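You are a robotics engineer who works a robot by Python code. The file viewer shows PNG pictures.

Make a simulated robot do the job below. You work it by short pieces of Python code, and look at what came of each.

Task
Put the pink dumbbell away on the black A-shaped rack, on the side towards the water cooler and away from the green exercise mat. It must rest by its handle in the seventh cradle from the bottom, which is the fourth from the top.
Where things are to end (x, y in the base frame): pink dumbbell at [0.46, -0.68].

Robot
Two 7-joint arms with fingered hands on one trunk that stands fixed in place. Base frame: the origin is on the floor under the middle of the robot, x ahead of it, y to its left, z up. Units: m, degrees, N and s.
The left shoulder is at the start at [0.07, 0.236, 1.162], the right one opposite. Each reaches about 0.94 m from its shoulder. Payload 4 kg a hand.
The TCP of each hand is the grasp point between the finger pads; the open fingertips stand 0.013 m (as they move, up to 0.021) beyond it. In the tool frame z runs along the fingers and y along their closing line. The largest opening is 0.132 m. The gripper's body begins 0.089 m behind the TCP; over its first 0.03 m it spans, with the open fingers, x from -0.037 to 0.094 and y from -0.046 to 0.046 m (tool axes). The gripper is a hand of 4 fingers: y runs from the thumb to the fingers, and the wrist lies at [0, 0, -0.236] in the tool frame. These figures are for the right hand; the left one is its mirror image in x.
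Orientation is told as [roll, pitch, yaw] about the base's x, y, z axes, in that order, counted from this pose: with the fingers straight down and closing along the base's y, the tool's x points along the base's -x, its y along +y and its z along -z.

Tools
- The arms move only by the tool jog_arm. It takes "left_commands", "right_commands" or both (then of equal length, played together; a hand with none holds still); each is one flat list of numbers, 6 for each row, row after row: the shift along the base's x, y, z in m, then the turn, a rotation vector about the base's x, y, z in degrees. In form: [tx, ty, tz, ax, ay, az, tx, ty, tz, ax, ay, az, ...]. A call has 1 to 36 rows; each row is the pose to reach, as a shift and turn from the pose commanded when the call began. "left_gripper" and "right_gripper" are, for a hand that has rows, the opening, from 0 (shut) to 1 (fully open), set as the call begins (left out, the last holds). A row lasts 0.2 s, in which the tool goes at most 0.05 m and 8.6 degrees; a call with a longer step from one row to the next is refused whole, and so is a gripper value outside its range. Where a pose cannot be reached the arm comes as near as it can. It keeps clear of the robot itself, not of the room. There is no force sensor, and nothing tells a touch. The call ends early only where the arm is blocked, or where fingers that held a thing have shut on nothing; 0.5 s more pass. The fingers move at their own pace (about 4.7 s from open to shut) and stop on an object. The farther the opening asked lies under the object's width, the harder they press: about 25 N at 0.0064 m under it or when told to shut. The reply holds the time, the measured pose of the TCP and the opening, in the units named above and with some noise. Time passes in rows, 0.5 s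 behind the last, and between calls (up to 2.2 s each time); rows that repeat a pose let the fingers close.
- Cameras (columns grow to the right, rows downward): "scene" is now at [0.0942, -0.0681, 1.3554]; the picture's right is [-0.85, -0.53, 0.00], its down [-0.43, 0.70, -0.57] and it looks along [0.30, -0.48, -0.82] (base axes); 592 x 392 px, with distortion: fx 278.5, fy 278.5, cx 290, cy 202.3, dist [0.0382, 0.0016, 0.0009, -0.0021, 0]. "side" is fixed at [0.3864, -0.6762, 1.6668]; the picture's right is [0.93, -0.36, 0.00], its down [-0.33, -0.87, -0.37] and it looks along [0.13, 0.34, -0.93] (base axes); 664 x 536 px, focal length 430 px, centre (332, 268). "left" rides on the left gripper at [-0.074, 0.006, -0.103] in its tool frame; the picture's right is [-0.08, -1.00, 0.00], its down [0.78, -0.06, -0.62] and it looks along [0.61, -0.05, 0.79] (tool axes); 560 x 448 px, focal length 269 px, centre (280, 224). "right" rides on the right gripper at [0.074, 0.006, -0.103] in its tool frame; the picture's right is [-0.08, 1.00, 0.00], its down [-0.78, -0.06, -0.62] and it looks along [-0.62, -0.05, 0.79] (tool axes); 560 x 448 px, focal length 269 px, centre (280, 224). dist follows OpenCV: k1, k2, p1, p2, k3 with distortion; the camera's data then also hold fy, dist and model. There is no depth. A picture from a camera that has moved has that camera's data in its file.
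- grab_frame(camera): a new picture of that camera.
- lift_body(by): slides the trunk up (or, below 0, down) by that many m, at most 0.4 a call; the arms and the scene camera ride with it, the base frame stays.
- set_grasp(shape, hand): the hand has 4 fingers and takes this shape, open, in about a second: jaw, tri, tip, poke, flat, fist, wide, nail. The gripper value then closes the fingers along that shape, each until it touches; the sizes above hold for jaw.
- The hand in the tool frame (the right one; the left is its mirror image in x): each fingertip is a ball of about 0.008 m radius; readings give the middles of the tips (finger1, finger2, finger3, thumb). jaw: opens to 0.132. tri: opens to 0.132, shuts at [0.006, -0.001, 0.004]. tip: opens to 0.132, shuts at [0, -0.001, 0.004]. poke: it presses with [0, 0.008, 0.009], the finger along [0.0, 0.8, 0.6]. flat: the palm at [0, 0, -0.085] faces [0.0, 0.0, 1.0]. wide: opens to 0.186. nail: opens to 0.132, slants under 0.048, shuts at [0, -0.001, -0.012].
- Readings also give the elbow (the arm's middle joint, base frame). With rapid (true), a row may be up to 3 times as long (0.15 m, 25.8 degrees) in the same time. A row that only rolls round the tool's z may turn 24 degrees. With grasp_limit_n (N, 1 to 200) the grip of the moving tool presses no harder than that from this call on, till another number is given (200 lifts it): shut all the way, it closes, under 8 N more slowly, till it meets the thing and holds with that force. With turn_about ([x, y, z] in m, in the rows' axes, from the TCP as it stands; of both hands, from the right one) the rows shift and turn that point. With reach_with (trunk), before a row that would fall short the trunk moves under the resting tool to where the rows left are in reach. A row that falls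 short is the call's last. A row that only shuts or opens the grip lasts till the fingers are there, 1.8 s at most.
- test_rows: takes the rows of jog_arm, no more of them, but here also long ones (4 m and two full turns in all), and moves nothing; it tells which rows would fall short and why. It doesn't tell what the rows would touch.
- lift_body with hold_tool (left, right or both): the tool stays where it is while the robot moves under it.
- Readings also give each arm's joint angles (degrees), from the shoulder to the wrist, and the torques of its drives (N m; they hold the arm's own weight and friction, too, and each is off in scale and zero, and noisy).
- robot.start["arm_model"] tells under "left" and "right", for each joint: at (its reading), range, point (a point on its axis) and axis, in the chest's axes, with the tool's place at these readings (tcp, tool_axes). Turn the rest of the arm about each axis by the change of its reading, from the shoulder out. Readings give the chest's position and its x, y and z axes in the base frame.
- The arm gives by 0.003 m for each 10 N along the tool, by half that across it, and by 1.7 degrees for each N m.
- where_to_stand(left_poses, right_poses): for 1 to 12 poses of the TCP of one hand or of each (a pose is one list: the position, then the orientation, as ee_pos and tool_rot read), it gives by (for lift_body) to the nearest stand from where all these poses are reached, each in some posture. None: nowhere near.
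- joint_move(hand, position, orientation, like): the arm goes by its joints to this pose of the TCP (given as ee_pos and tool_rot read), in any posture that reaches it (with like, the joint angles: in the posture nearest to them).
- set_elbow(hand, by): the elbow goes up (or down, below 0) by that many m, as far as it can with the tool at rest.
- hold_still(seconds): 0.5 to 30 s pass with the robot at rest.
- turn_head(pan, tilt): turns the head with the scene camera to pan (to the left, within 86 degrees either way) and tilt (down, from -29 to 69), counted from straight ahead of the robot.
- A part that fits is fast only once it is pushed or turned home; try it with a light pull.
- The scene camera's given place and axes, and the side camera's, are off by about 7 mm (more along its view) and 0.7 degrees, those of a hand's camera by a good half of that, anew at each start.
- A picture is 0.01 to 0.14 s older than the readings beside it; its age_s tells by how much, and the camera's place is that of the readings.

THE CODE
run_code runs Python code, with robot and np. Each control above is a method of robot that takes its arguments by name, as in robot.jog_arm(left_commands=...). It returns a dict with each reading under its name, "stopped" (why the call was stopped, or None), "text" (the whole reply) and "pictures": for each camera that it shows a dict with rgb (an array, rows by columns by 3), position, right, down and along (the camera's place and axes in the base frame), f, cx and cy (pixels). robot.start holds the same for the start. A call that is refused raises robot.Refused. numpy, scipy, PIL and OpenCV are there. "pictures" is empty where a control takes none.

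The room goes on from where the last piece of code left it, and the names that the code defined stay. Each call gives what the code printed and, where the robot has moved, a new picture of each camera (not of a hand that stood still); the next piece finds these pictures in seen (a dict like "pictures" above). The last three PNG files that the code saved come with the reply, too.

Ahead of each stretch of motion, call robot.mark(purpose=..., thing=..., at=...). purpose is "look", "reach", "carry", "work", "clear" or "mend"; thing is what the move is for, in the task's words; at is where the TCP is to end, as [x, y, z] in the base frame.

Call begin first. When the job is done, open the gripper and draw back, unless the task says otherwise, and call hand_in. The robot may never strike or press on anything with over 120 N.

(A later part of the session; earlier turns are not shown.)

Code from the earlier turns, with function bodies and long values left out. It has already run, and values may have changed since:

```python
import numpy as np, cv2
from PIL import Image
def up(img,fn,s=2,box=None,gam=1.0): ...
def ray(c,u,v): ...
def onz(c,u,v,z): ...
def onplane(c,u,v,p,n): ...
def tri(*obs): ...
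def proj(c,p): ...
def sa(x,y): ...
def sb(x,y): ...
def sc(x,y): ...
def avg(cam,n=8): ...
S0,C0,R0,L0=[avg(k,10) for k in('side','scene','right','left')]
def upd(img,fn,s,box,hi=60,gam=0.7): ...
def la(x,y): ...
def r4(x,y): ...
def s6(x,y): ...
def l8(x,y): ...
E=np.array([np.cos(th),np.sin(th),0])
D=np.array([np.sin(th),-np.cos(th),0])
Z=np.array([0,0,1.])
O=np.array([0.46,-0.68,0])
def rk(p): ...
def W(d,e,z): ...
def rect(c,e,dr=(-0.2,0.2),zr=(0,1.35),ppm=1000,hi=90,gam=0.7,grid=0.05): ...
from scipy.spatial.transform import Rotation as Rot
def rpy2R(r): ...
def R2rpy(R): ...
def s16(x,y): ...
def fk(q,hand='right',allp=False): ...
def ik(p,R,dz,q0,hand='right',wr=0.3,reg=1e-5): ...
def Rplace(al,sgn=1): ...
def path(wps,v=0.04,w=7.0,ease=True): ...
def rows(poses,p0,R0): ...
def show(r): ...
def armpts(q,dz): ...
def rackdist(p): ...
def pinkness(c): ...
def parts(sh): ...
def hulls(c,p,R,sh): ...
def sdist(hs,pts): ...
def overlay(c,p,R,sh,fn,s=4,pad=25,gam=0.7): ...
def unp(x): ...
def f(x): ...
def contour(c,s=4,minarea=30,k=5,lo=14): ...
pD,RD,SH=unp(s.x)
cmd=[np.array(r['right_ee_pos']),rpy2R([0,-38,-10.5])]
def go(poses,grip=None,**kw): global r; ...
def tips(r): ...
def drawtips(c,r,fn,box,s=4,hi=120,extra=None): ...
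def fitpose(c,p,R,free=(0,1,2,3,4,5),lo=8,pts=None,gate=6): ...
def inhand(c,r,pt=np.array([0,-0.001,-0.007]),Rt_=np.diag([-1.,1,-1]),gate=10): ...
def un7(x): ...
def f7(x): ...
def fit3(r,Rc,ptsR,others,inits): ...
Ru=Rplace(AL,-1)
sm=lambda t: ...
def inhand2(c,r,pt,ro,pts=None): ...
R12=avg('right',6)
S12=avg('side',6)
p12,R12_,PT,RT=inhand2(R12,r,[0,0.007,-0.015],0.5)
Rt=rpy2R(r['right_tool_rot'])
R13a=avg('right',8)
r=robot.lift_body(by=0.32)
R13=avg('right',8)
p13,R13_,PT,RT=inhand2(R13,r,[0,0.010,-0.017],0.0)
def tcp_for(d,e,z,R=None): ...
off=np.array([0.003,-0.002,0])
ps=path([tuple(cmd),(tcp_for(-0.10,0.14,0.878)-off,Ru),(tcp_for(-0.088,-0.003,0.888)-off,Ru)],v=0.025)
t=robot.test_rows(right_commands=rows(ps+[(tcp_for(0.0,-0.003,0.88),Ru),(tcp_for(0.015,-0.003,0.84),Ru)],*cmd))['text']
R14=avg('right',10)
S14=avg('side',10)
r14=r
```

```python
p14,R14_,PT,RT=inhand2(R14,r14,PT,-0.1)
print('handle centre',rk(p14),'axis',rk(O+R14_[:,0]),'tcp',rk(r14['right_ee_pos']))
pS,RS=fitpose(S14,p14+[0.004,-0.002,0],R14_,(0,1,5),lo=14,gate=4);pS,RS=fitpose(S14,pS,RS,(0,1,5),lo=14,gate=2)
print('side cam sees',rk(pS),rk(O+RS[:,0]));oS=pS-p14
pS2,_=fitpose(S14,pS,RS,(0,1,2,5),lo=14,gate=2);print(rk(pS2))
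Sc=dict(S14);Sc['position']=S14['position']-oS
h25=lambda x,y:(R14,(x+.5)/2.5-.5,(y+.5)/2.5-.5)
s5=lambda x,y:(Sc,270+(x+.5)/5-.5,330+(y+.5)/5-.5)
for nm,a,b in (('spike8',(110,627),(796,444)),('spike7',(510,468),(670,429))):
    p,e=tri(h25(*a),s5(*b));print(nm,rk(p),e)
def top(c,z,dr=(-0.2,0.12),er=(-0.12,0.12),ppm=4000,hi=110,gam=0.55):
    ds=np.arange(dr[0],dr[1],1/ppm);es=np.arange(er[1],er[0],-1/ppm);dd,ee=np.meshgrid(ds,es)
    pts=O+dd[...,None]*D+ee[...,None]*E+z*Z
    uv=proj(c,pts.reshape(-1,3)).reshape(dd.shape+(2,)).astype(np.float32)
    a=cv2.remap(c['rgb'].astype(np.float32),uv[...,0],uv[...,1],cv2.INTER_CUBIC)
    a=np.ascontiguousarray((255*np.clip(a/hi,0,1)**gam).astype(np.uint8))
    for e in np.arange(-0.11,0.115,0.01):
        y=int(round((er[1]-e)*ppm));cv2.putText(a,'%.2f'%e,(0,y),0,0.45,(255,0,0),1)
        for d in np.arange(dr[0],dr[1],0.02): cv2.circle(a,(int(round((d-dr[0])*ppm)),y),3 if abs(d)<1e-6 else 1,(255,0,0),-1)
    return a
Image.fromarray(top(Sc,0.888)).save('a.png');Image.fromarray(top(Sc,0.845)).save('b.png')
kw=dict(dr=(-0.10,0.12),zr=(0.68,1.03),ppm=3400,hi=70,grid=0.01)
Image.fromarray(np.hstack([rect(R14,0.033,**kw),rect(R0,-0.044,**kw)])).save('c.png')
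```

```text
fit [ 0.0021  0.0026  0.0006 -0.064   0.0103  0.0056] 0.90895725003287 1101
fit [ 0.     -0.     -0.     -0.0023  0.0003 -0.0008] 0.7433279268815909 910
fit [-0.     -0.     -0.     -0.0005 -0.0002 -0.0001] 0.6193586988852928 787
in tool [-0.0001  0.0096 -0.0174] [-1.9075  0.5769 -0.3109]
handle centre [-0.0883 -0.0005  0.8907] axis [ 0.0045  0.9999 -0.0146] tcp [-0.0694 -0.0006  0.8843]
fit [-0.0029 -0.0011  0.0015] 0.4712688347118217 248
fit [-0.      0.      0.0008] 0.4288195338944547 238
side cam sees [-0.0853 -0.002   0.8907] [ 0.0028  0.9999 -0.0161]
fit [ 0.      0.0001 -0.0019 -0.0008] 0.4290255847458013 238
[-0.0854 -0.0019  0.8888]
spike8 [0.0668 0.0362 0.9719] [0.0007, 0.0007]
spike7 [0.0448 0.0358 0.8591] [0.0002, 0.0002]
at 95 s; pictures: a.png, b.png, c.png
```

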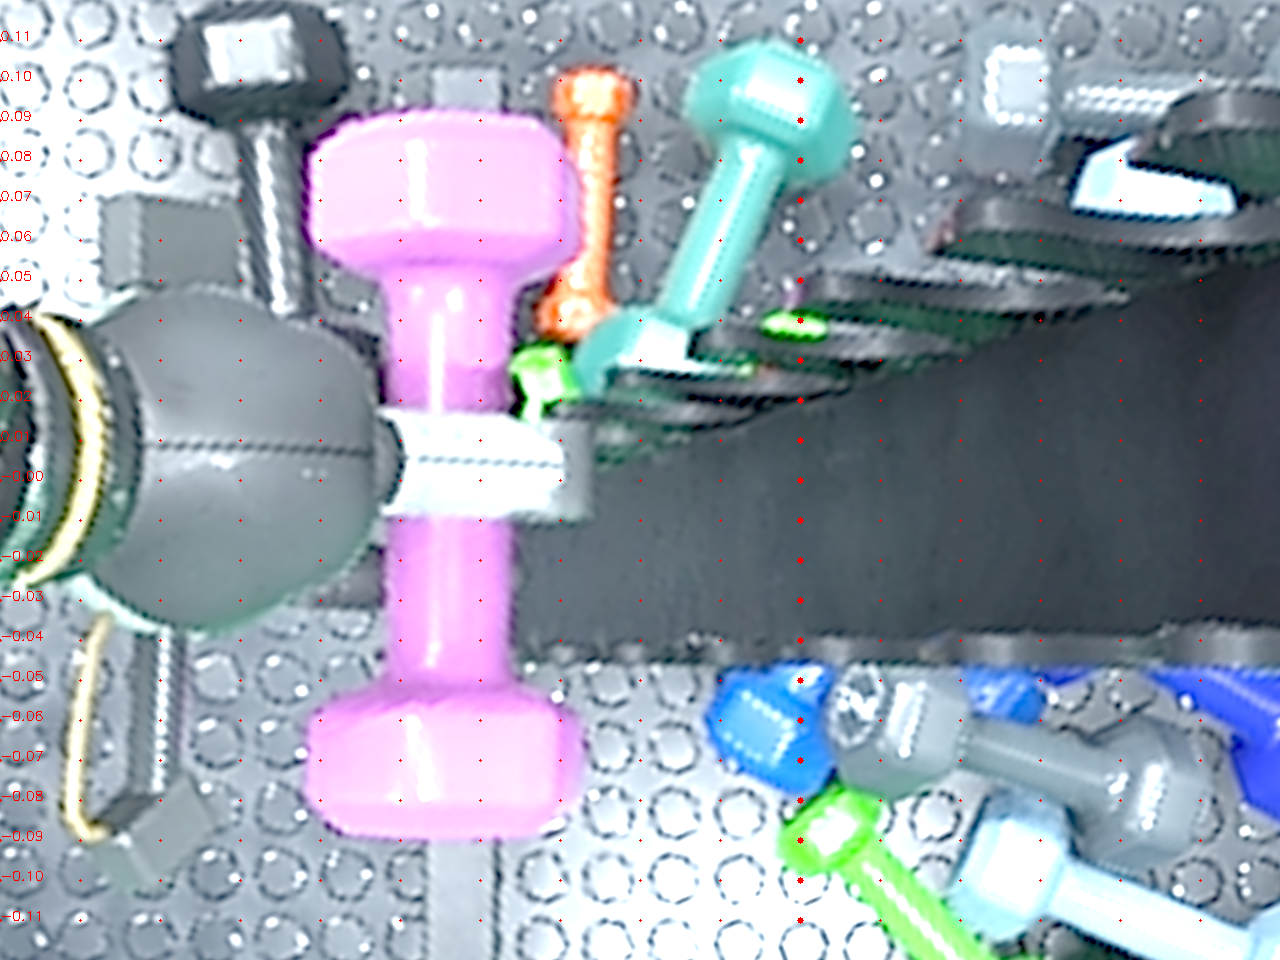

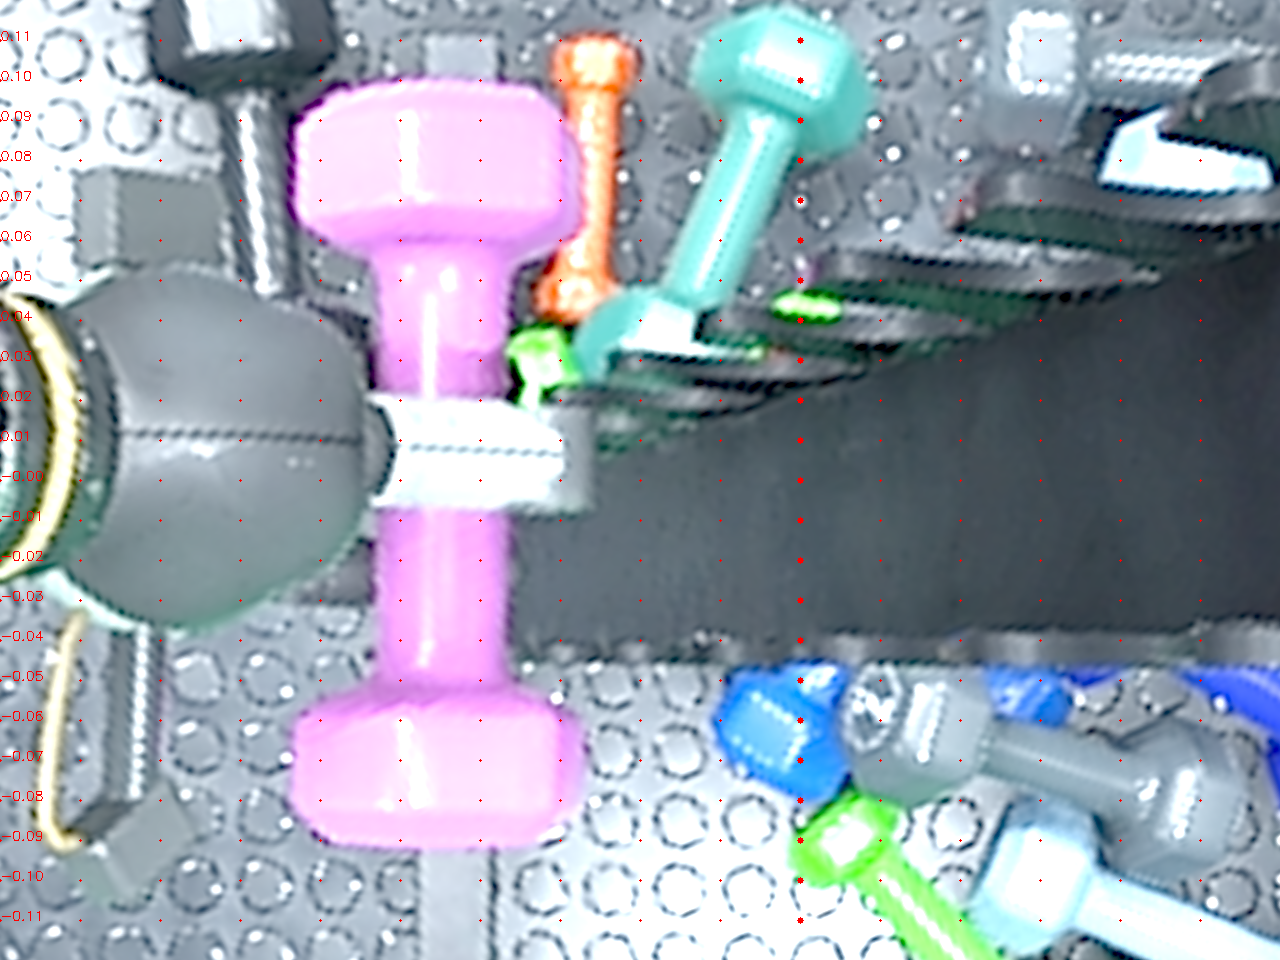

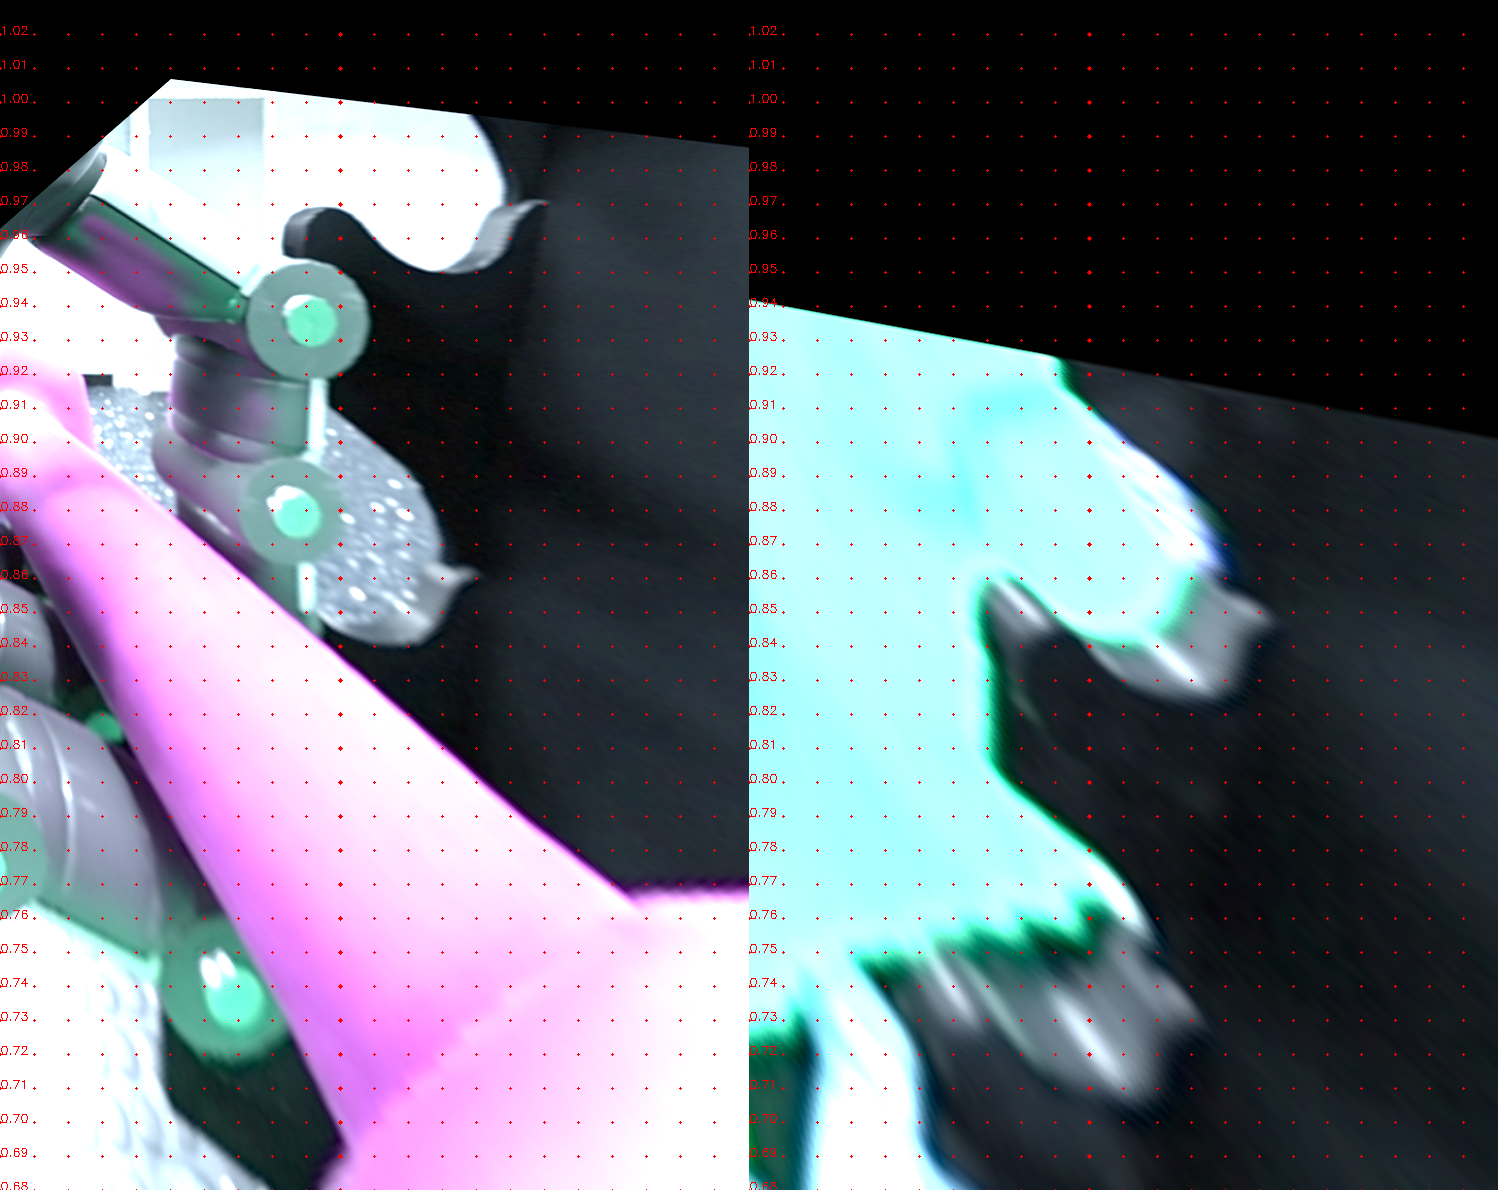

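```python
def hc(r): return rk(np.array(r['right_ee_pos'])+rpy2R(r['right_tool_rot'])@PT)
h=hc(r14);c0=cmd[0].copy()
def to(d,e,z): return (c0+W(d,e,z)-W(*h),Ru)
EC=-0.0026
ps=[to(d,EC,z) for d,z in ((-0.082,0.890),(-0.068,0.889),(-0.052,0.888),(-0.036,0.887),(-0.022,0.885),(-0.011,0.881),(-0.003,0.876),(0.003,0.870),(0.005,0.865))]
robot.mark(purpose='carry',thing='pink dumbbell',at=tcp_for(0.008,EC,0.852).round(3).tolist())
go(ps);print('handle',hc(r))
R15=avg('right',8);S15=avg('side',8);r15=r
p15,R15_,PT,RT=inhand2(R15,r,PT,-0.03);print(rk(p15))
Sc=dict(S15);Sc['position']=S15['position']-oS
Image.fromarray(top(Sc,0.86,dr=(-0.14,0.12))).save('a.png')
Image.fromarray(rect(R15,0.036,**kw)).save('b.png')
upd(R15['rgb'],'c.png',2,(0,0,560,448),120,0.55);
```

```text
stopped None
clock 97.4
right_ee_pos [0.4759, -0.6989, 0.8536]
right_tool_rot [-42.5, 0.1, 45.3]
right_gripper_width 0.0155
right_fingertips [[0.0225, 0.0173, 0.0048], [0.0001, 0.0178, 0.0047], [-0.0226, 0.017, 0.0046], [0.0, -0.0047, -0.0024]]
right_joint angles [93.4, 95.0, -121.5, 99.5, -28.8, -34.6, -53.9]
right_joint torques [14.93, -1.68, 18.68, -0.9, 3.48, -2.08, -0.05]
right_elbow [0.0651, -0.5843, 1.2291]
chest position [0.0051, -0.0071, 1.2469]
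trunk travel left (down, up) [-0.727, 0.213]
cmd [ 0.4726 -0.696   0.8565] [-42.    0.   45.4]
handle [ 0.0057 -0.0022  0.8599]
fit [-0.0009  0.0002 -0.0003  0.0279 -0.0075  0.0048] 1.2708502710503353 1180
fit [ 0.     -0.      0.     -0.0018  0.0004 -0.001 ] 0.9190830194678767 942
fit [-0.     -0.0001 -0.      0.0018 -0.      0.0002] 0.7811399478638634 807
in tool [ 0.0005  0.0103 -0.0176] [-3.3192 -0.4176 -0.2102]
[ 0.0051 -0.0027  0.8596]
at 97 s; pictures: scene, right, side, a.png, b.png, c.png
```

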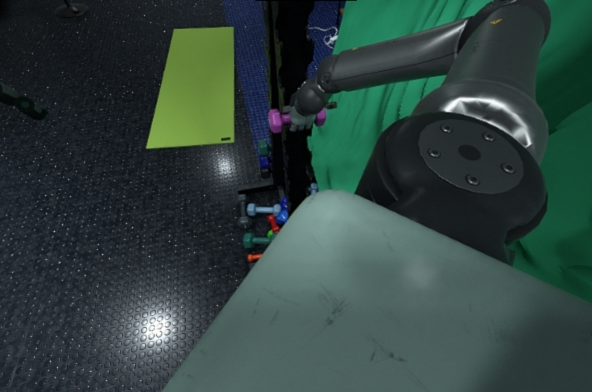

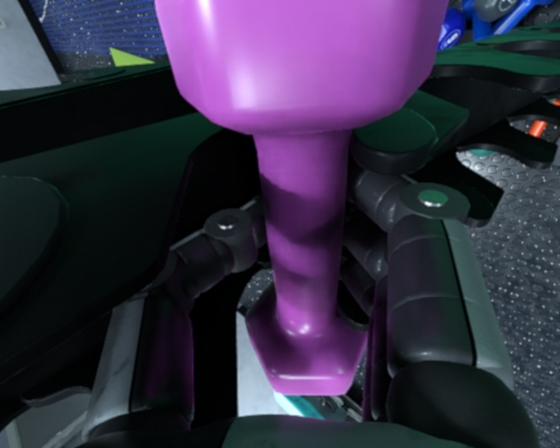

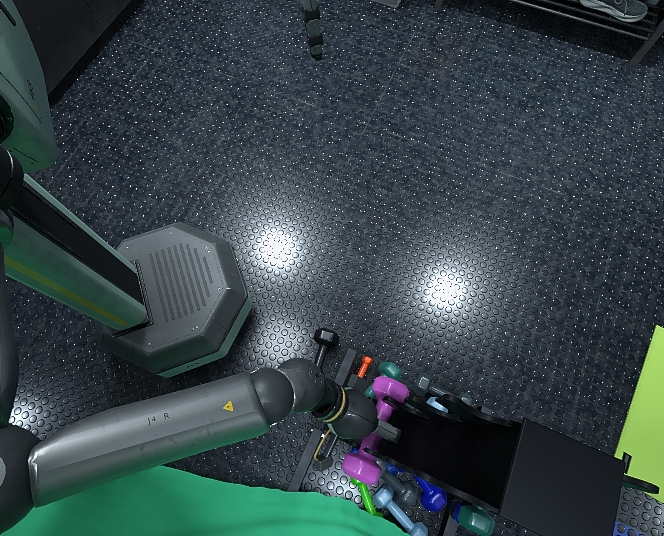

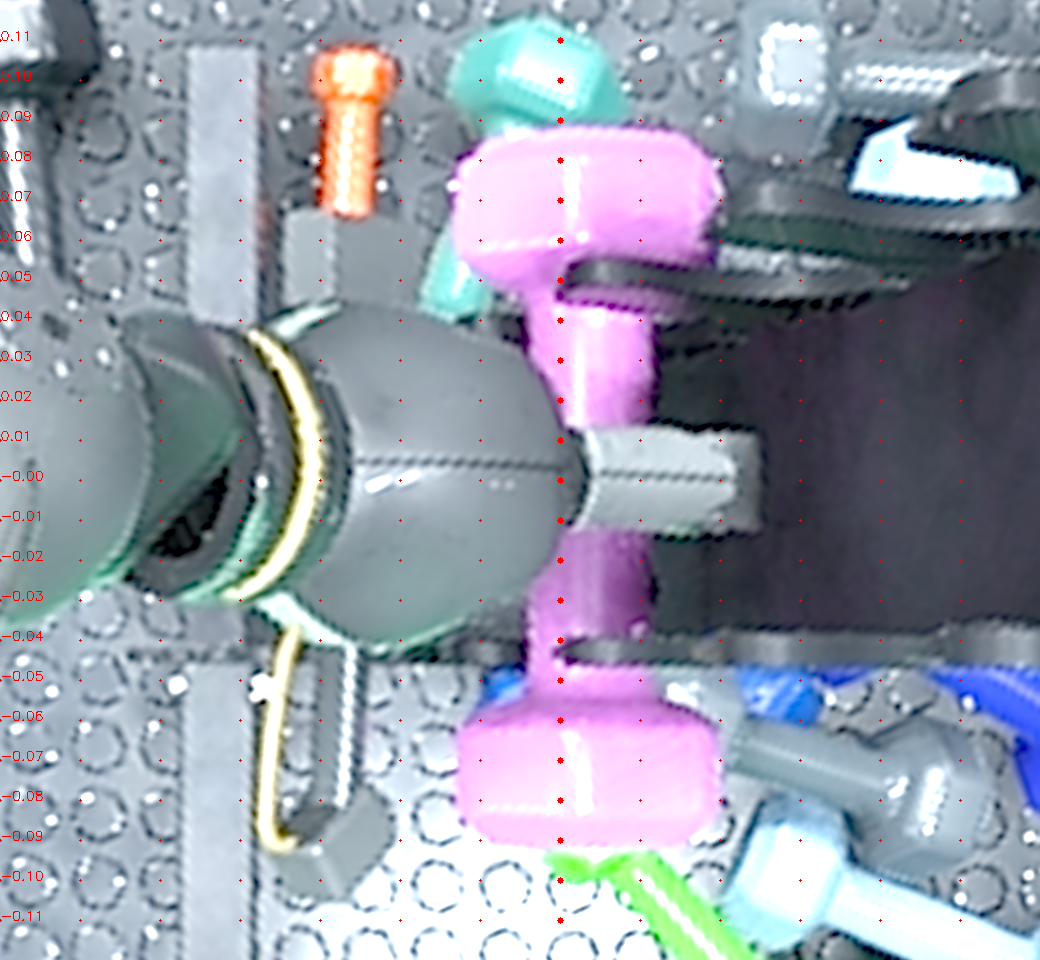

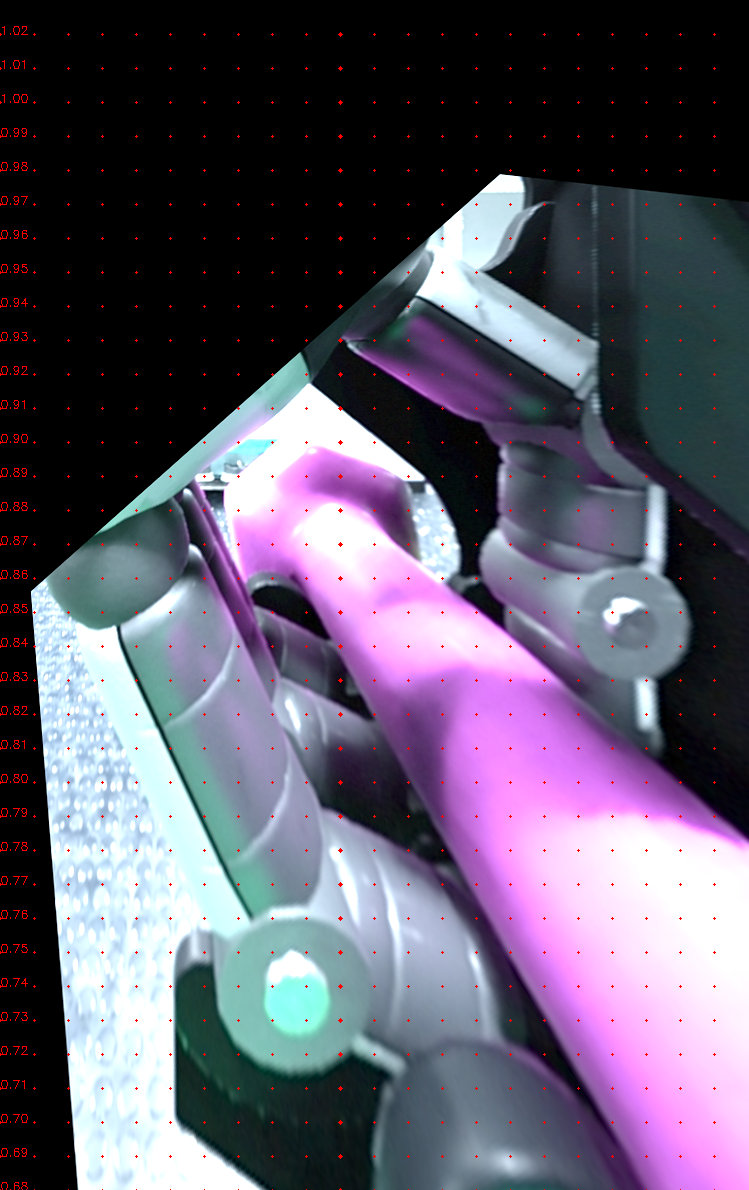

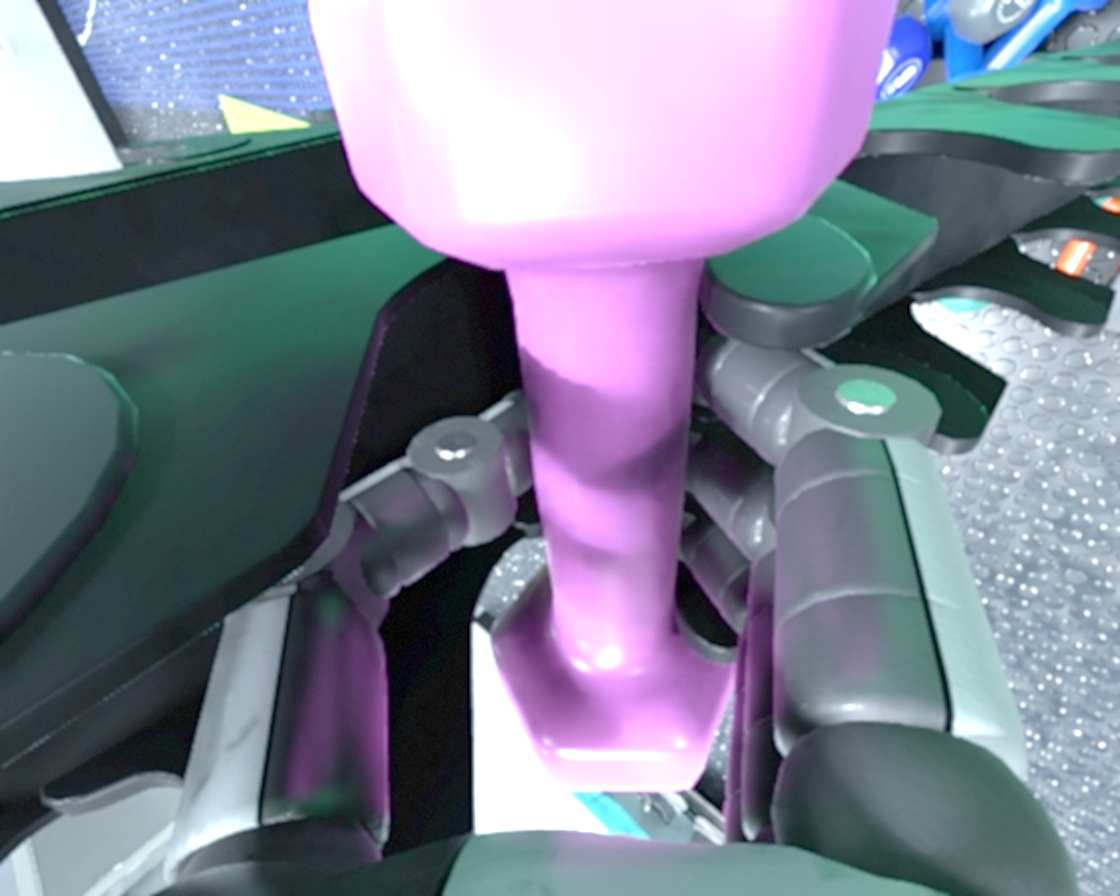

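```python
c0=cmd[0].copy()
go([(c0+D*d+Z*z+E*0.0004,Ru) for d,z in ((0.001,-0.003),(0.002,-0.006),(0.0022,-0.0085))]);print('handle if rigid',hc(r))
R16=avg('right',6);S16=avg('side',4);r16=r
p16,R16_,PT,RT=inhand2(R16,r,PT,-0.03);print(rk(p16))
upd(R16['rgb'],'c.png',2,(0,0,560,448),120,0.55);
```

```text
stopped None
clock 98.3
right_ee_pos [0.4793, -0.6991, 0.8472]
right_tool_rot [-42.4, 0.0, 45.2]
right_gripper_width 0.0152
right_fingertips [[0.0227, 0.0146, 0.0052], [0.0005, 0.0148, 0.0044], [-0.0224, 0.0153, 0.0038], [-0.0003, -0.0074, -0.0016]]
right_joint angles [92.6, 93.9, -122.0, 98.4, -27.6, -34.1, -53.4]
right_joint torques [12.1, -2.23, 14.42, -0.21, 2.15, -0.93, -0.06]
right_elbow [0.0724, -0.5852, 1.2303]
chest position [0.0042, -0.0062, 1.2467]
trunk travel left (down, up) [-0.727, 0.213]
cmd [ 0.4744 -0.6973  0.848 ] [-42.    0.   45.4]
handle if rigid [ 0.0077 -0.0005  0.8532]
fit [ 0.     -0.0026  0.0027  0.0818 -0.0057  0.0129] 1.8175709141987255 1198
fit [ 0.0001 -0.     -0.     -0.007   0.0002 -0.0019] 0.9731313891260243 915
fit [-0.     -0.     -0.     -0.0013 -0.0001 -0.0002] 0.8392330050962187 825
in tool [ 0.0023  0.0071 -0.0183] [-5.9286 -0.3614 -0.5972]
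[ 0.0096 -0.0023  0.8559]
at 98 s; pictures: scene, right, side, c.png
```

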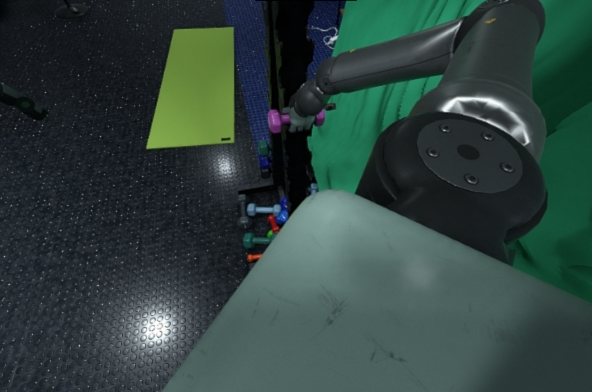

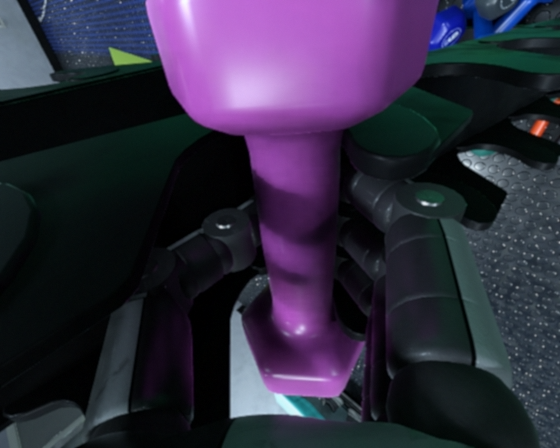

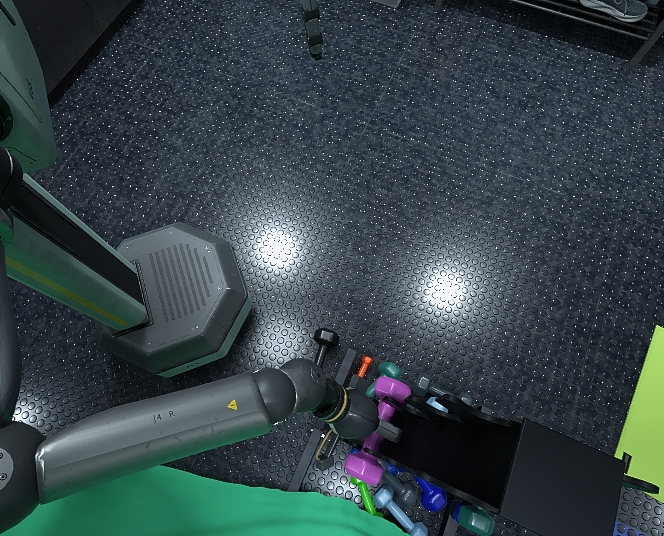

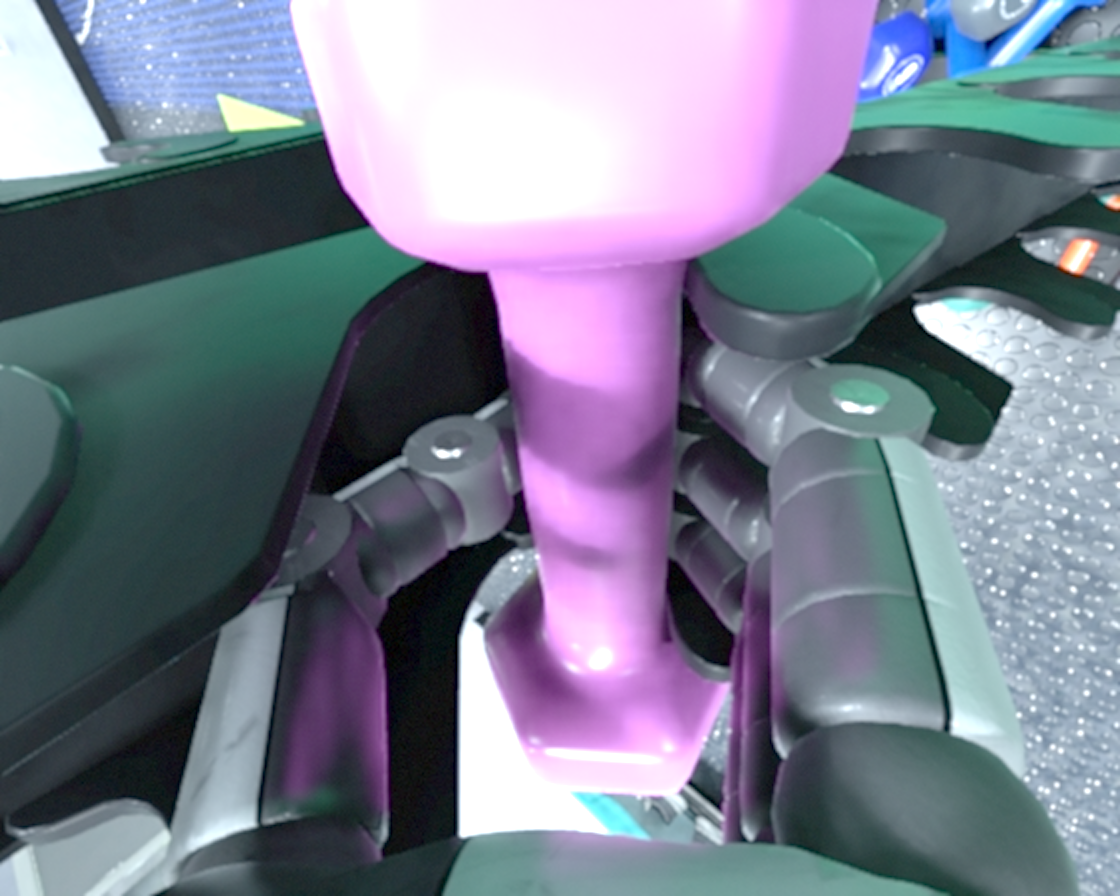

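```python
c0=cmd[0].copy();h0=PT.copy()
def hpose(hx,hy,hz): return (c0-Ru@(np.array([hx,hy,hz])-h0),Ru)
endp=hpose(0.0008,0,0.15)[0]
robot.mark(purpose='clear',thing='pink dumbbell',at=endp.round(3).tolist())
go([hpose(*q) for q in ((0.0018,0.0055,-0.018),(0.0013,0.0035,-0.017),(0.0008,0.0018,-0.0155),(0.0008,0.0005,-0.0135),(0.0008,0.0005,-0.010),(0.0008,0.0005,-0.006),(0.0008,0.0005,-0.001))],0.29);
R17=avg('right',6);S17=avg('side',4);r17=r
p17,R17_,PT,RT=inhand2(R17,r,[0.001,-0.001,0.002],-0.3);print(rk(p17))
drawtips(R17,r,'a.png',(0,0,560,448),2.2,hi=120,extra=hulls(R17,p17,R17_,SH))
```

```text
stopped None
clock 100.2
right_ee_pos [0.4639, -0.687, 0.8578]
right_tool_rot [-42.2, 0.2, 45.3]
right_gripper_width 0.0431
right_fingertips [[0.0228, 0.0272, 0.0047], [0.0001, 0.0281, 0.0053], [-0.0236, 0.0265, 0.0049], [0.0002, -0.0346, 0.0039]]
right_joint angles [92.8, 96.9, -120.2, 102.6, -30.3, -35.7, -53.5]
right_joint torques [8.51, -1.24, 11.3, -0.81, 1.63, -0.75, -0.1]
right_elbow [0.0544, -0.5844, 1.2316]
chest position [0.003, -0.002, 1.247]
trunk travel left (down, up) [-0.727, 0.213]
cmd [ 0.4617 -0.6868  0.8564] [-42.    0.   45.4]
fit [ 0.0039 -0.0034 -0.0028  0.2544 -0.0003  0.0017] 0.768546144970685 839
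fit [-0.     -0.     -0.      0.0003  0.0001  0.0001] 0.6240131912309153 751
fit [-0.0001 -0.0002  0.     -0.0042 -0.0014  0.0008] 0.49921273461080773 675
in tool [ 0.001  -0.0029  0.0075] [-31.5359  -0.1429  -0.0887]
[ 0.0149 -0.0032  0.8542]
at 100 s; pictures: scene, right, side, a.png
```

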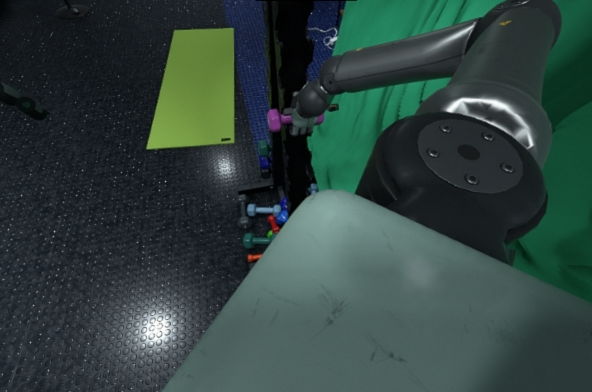

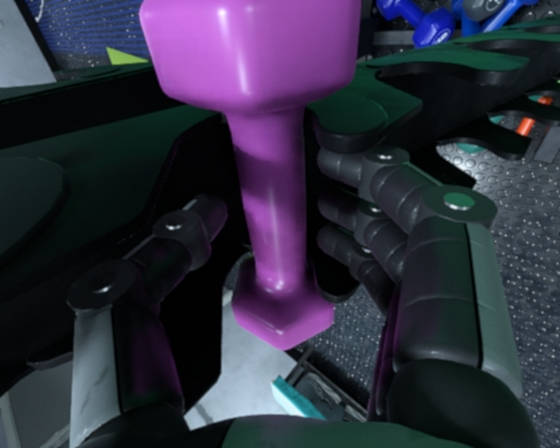

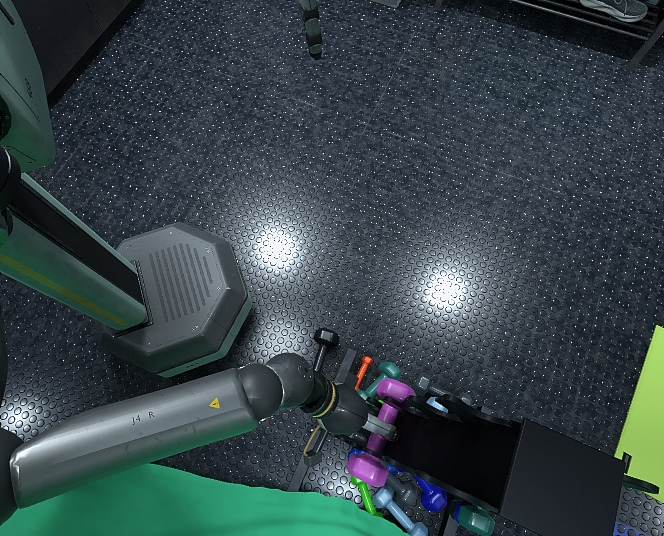

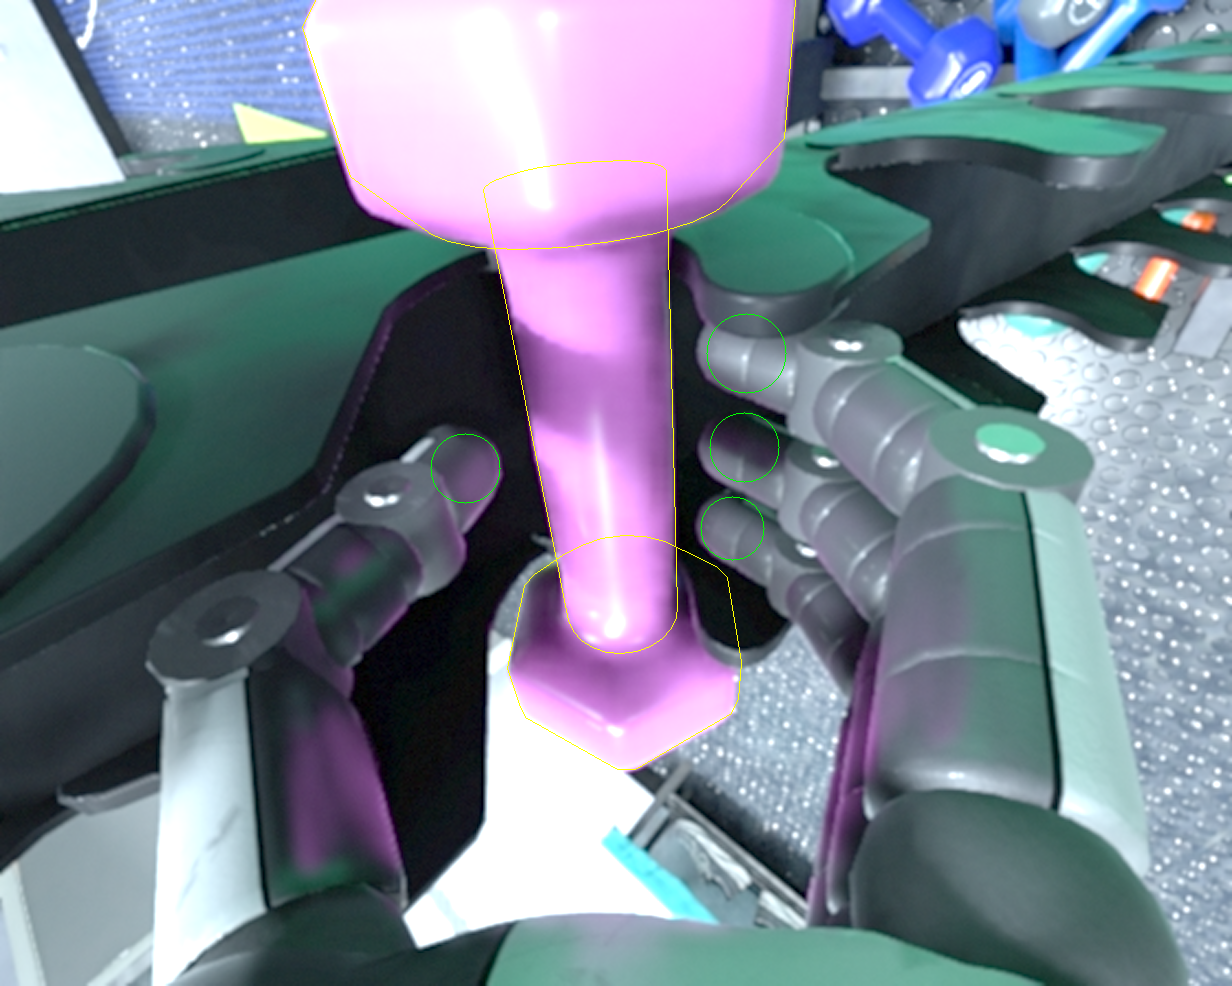

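```python
c0=cmd[0].copy();zt=Ru[:,2]
ps=[(c0-zt*s_+E*e-D*dd,Ru) for s_,e,dd in ((0.008,0,0),(0.022,0,0),(0.042,0,0),(0.064,0,0.001),(0.086,0.004,0.004),(0.106,0.014,0.009),(0.122,0.028,0.015),(0.133,0.042,0.021),(0.139,0.052,0.025),(0.141,0.056,0.027))]
t=robot.test_rows(right_commands=rows(ps,*cmd))['text'];print(t);assert 'every' in t
robot.mark(purpose='clear',thing='pink dumbbell',at=ps[-1][0].round(3).tolist())
go(ps,0.8);
```

```text
every row is in reach
right fingertips at the last pose, as now bent (base frame): [[0.388, -0.567, 0.941], [0.403, -0.55, 0.94], [0.42, -0.534, 0.941], [0.436, -0.582, 0.982]]
stopped None
clock 103.4
right_ee_pos [0.4177, -0.5614, 0.9637]
right_tool_rot [-42.1, 0.0, 45.4]
right_gripper_width 0.105
right_fingertips [[0.0224, 0.0599, 0.0065], [0.0007, 0.0603, 0.0063], [-0.0231, 0.0606, 0.005], [0.0003, -0.0639, 0.0036]]
right_joint angles [98.0, 101.0, -103.6, 132.3, -73.5, -45.7, -20.0]
right_joint torques [5.54, -3.16, 9.41, -0.41, 0.67, -0.71, -0.08]
right_elbow [0.0345, -0.5844, 1.235]
chest position [0.0032, -0.0021, 1.2472]
trunk travel left (down, up) [-0.727, 0.213]
cmd [ 0.4146 -0.5617  0.9612] [-42.    0.   45.4]
at 103 s; pictures: scene, right, side
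```

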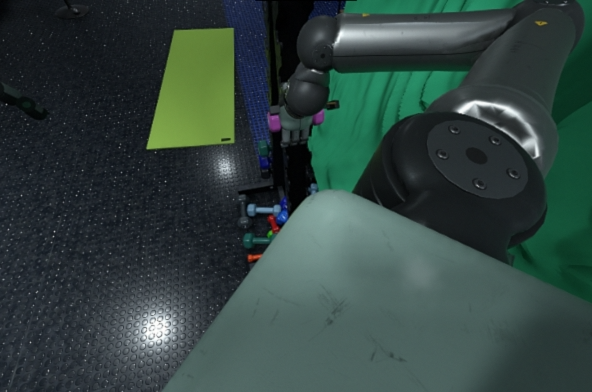

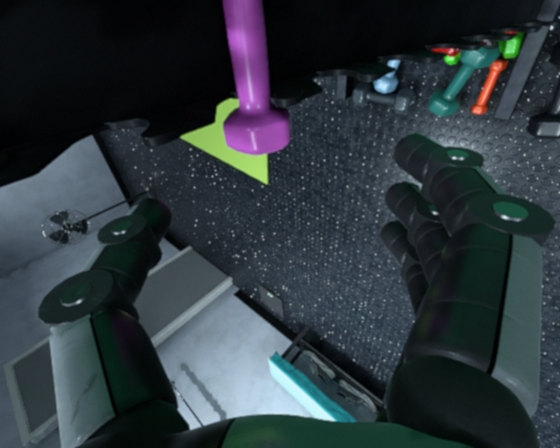

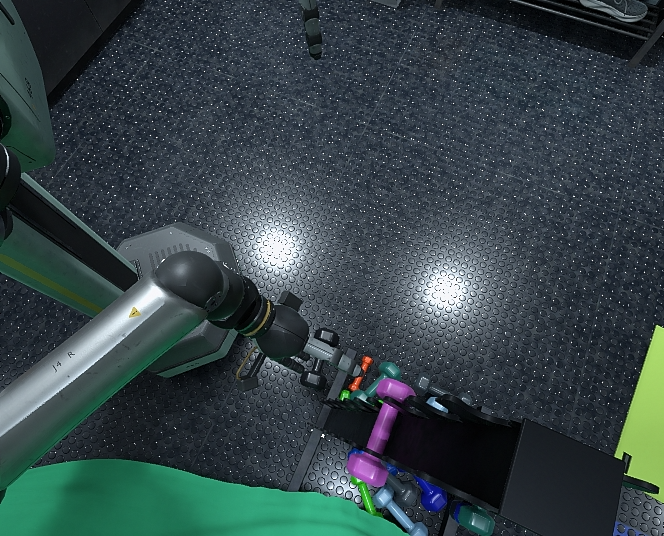

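```python
Ra=seen['right'];R18=avg('right',4);S18=avg('side',8)
pa,Ra_=fitpose(Ra,p17,R17_,(0,1,2,3),gate=5);pb,Rb_=fitpose(R18,p17,R17_,(0,1,2,3),gate=5)
print(pa,pb,rk(pb),np.degrees(Rot.from_matrix(Ra_.T@Rb_).magnitude()))
upd(S18['rgb'],'a.png',5,(290,330,560,530),150,0.55)
d=np.abs(S18['rgb']/S18['rgb'][50:250,400:650].mean()-S0['rgb']/S0['rgb'][50:250,400:650].mean()).max(2)
Image.fromarray(np.clip(d*150,0,255).astype(np.uint8)).resize((1328,1072)).save('b.png')
```

```text
fit [ 0.0046 -0.0011 -0.0027 -0.019 ] 0.6335292369908956 342
fit [ 0.0045 -0.0011 -0.0026 -0.0189] 0.6145363781034234 342
[ 0.473  -0.6939  0.8515] [ 0.4729 -0.6939  0.8515] [ 0.0189 -0.0009  0.8515] 0.0026905083153711757
at 103 s; pictures: a.png, b.png
```

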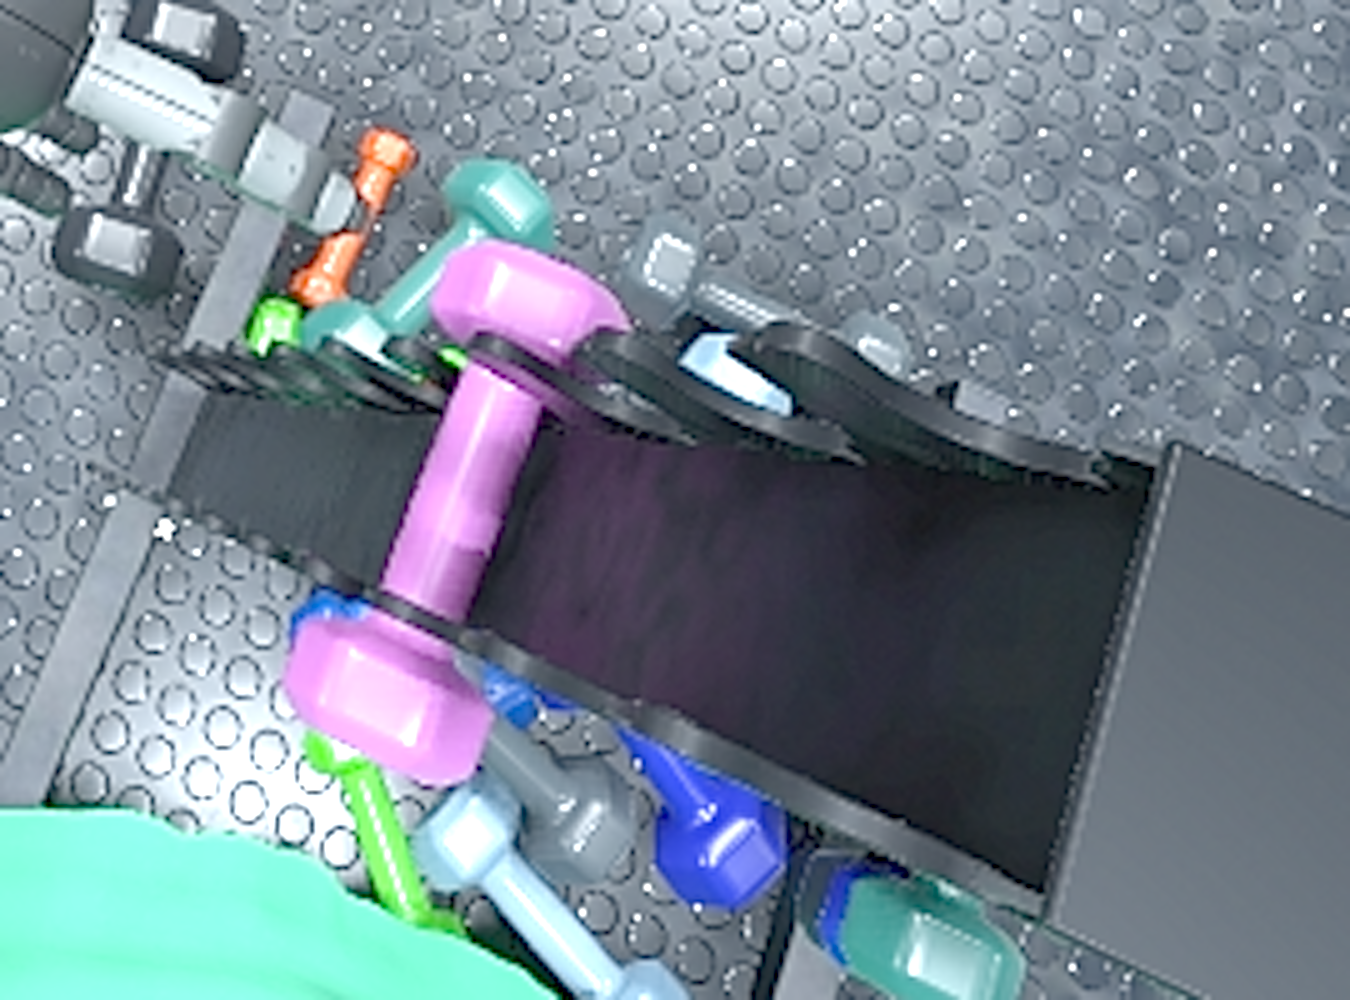

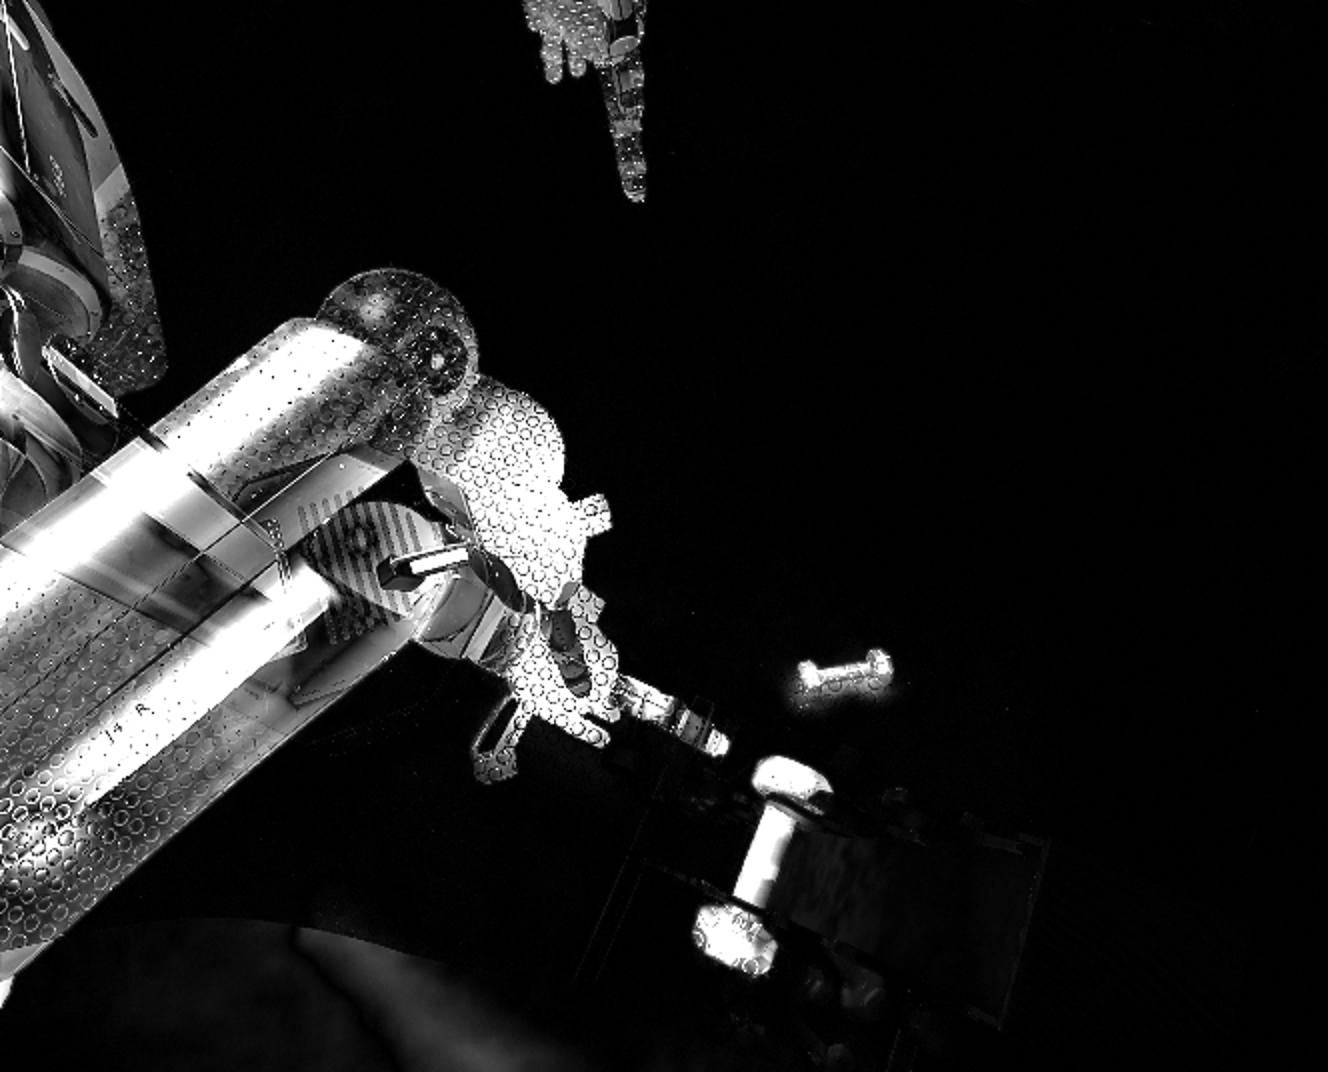

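Request:
hand_in()

```text
Handed in.
```

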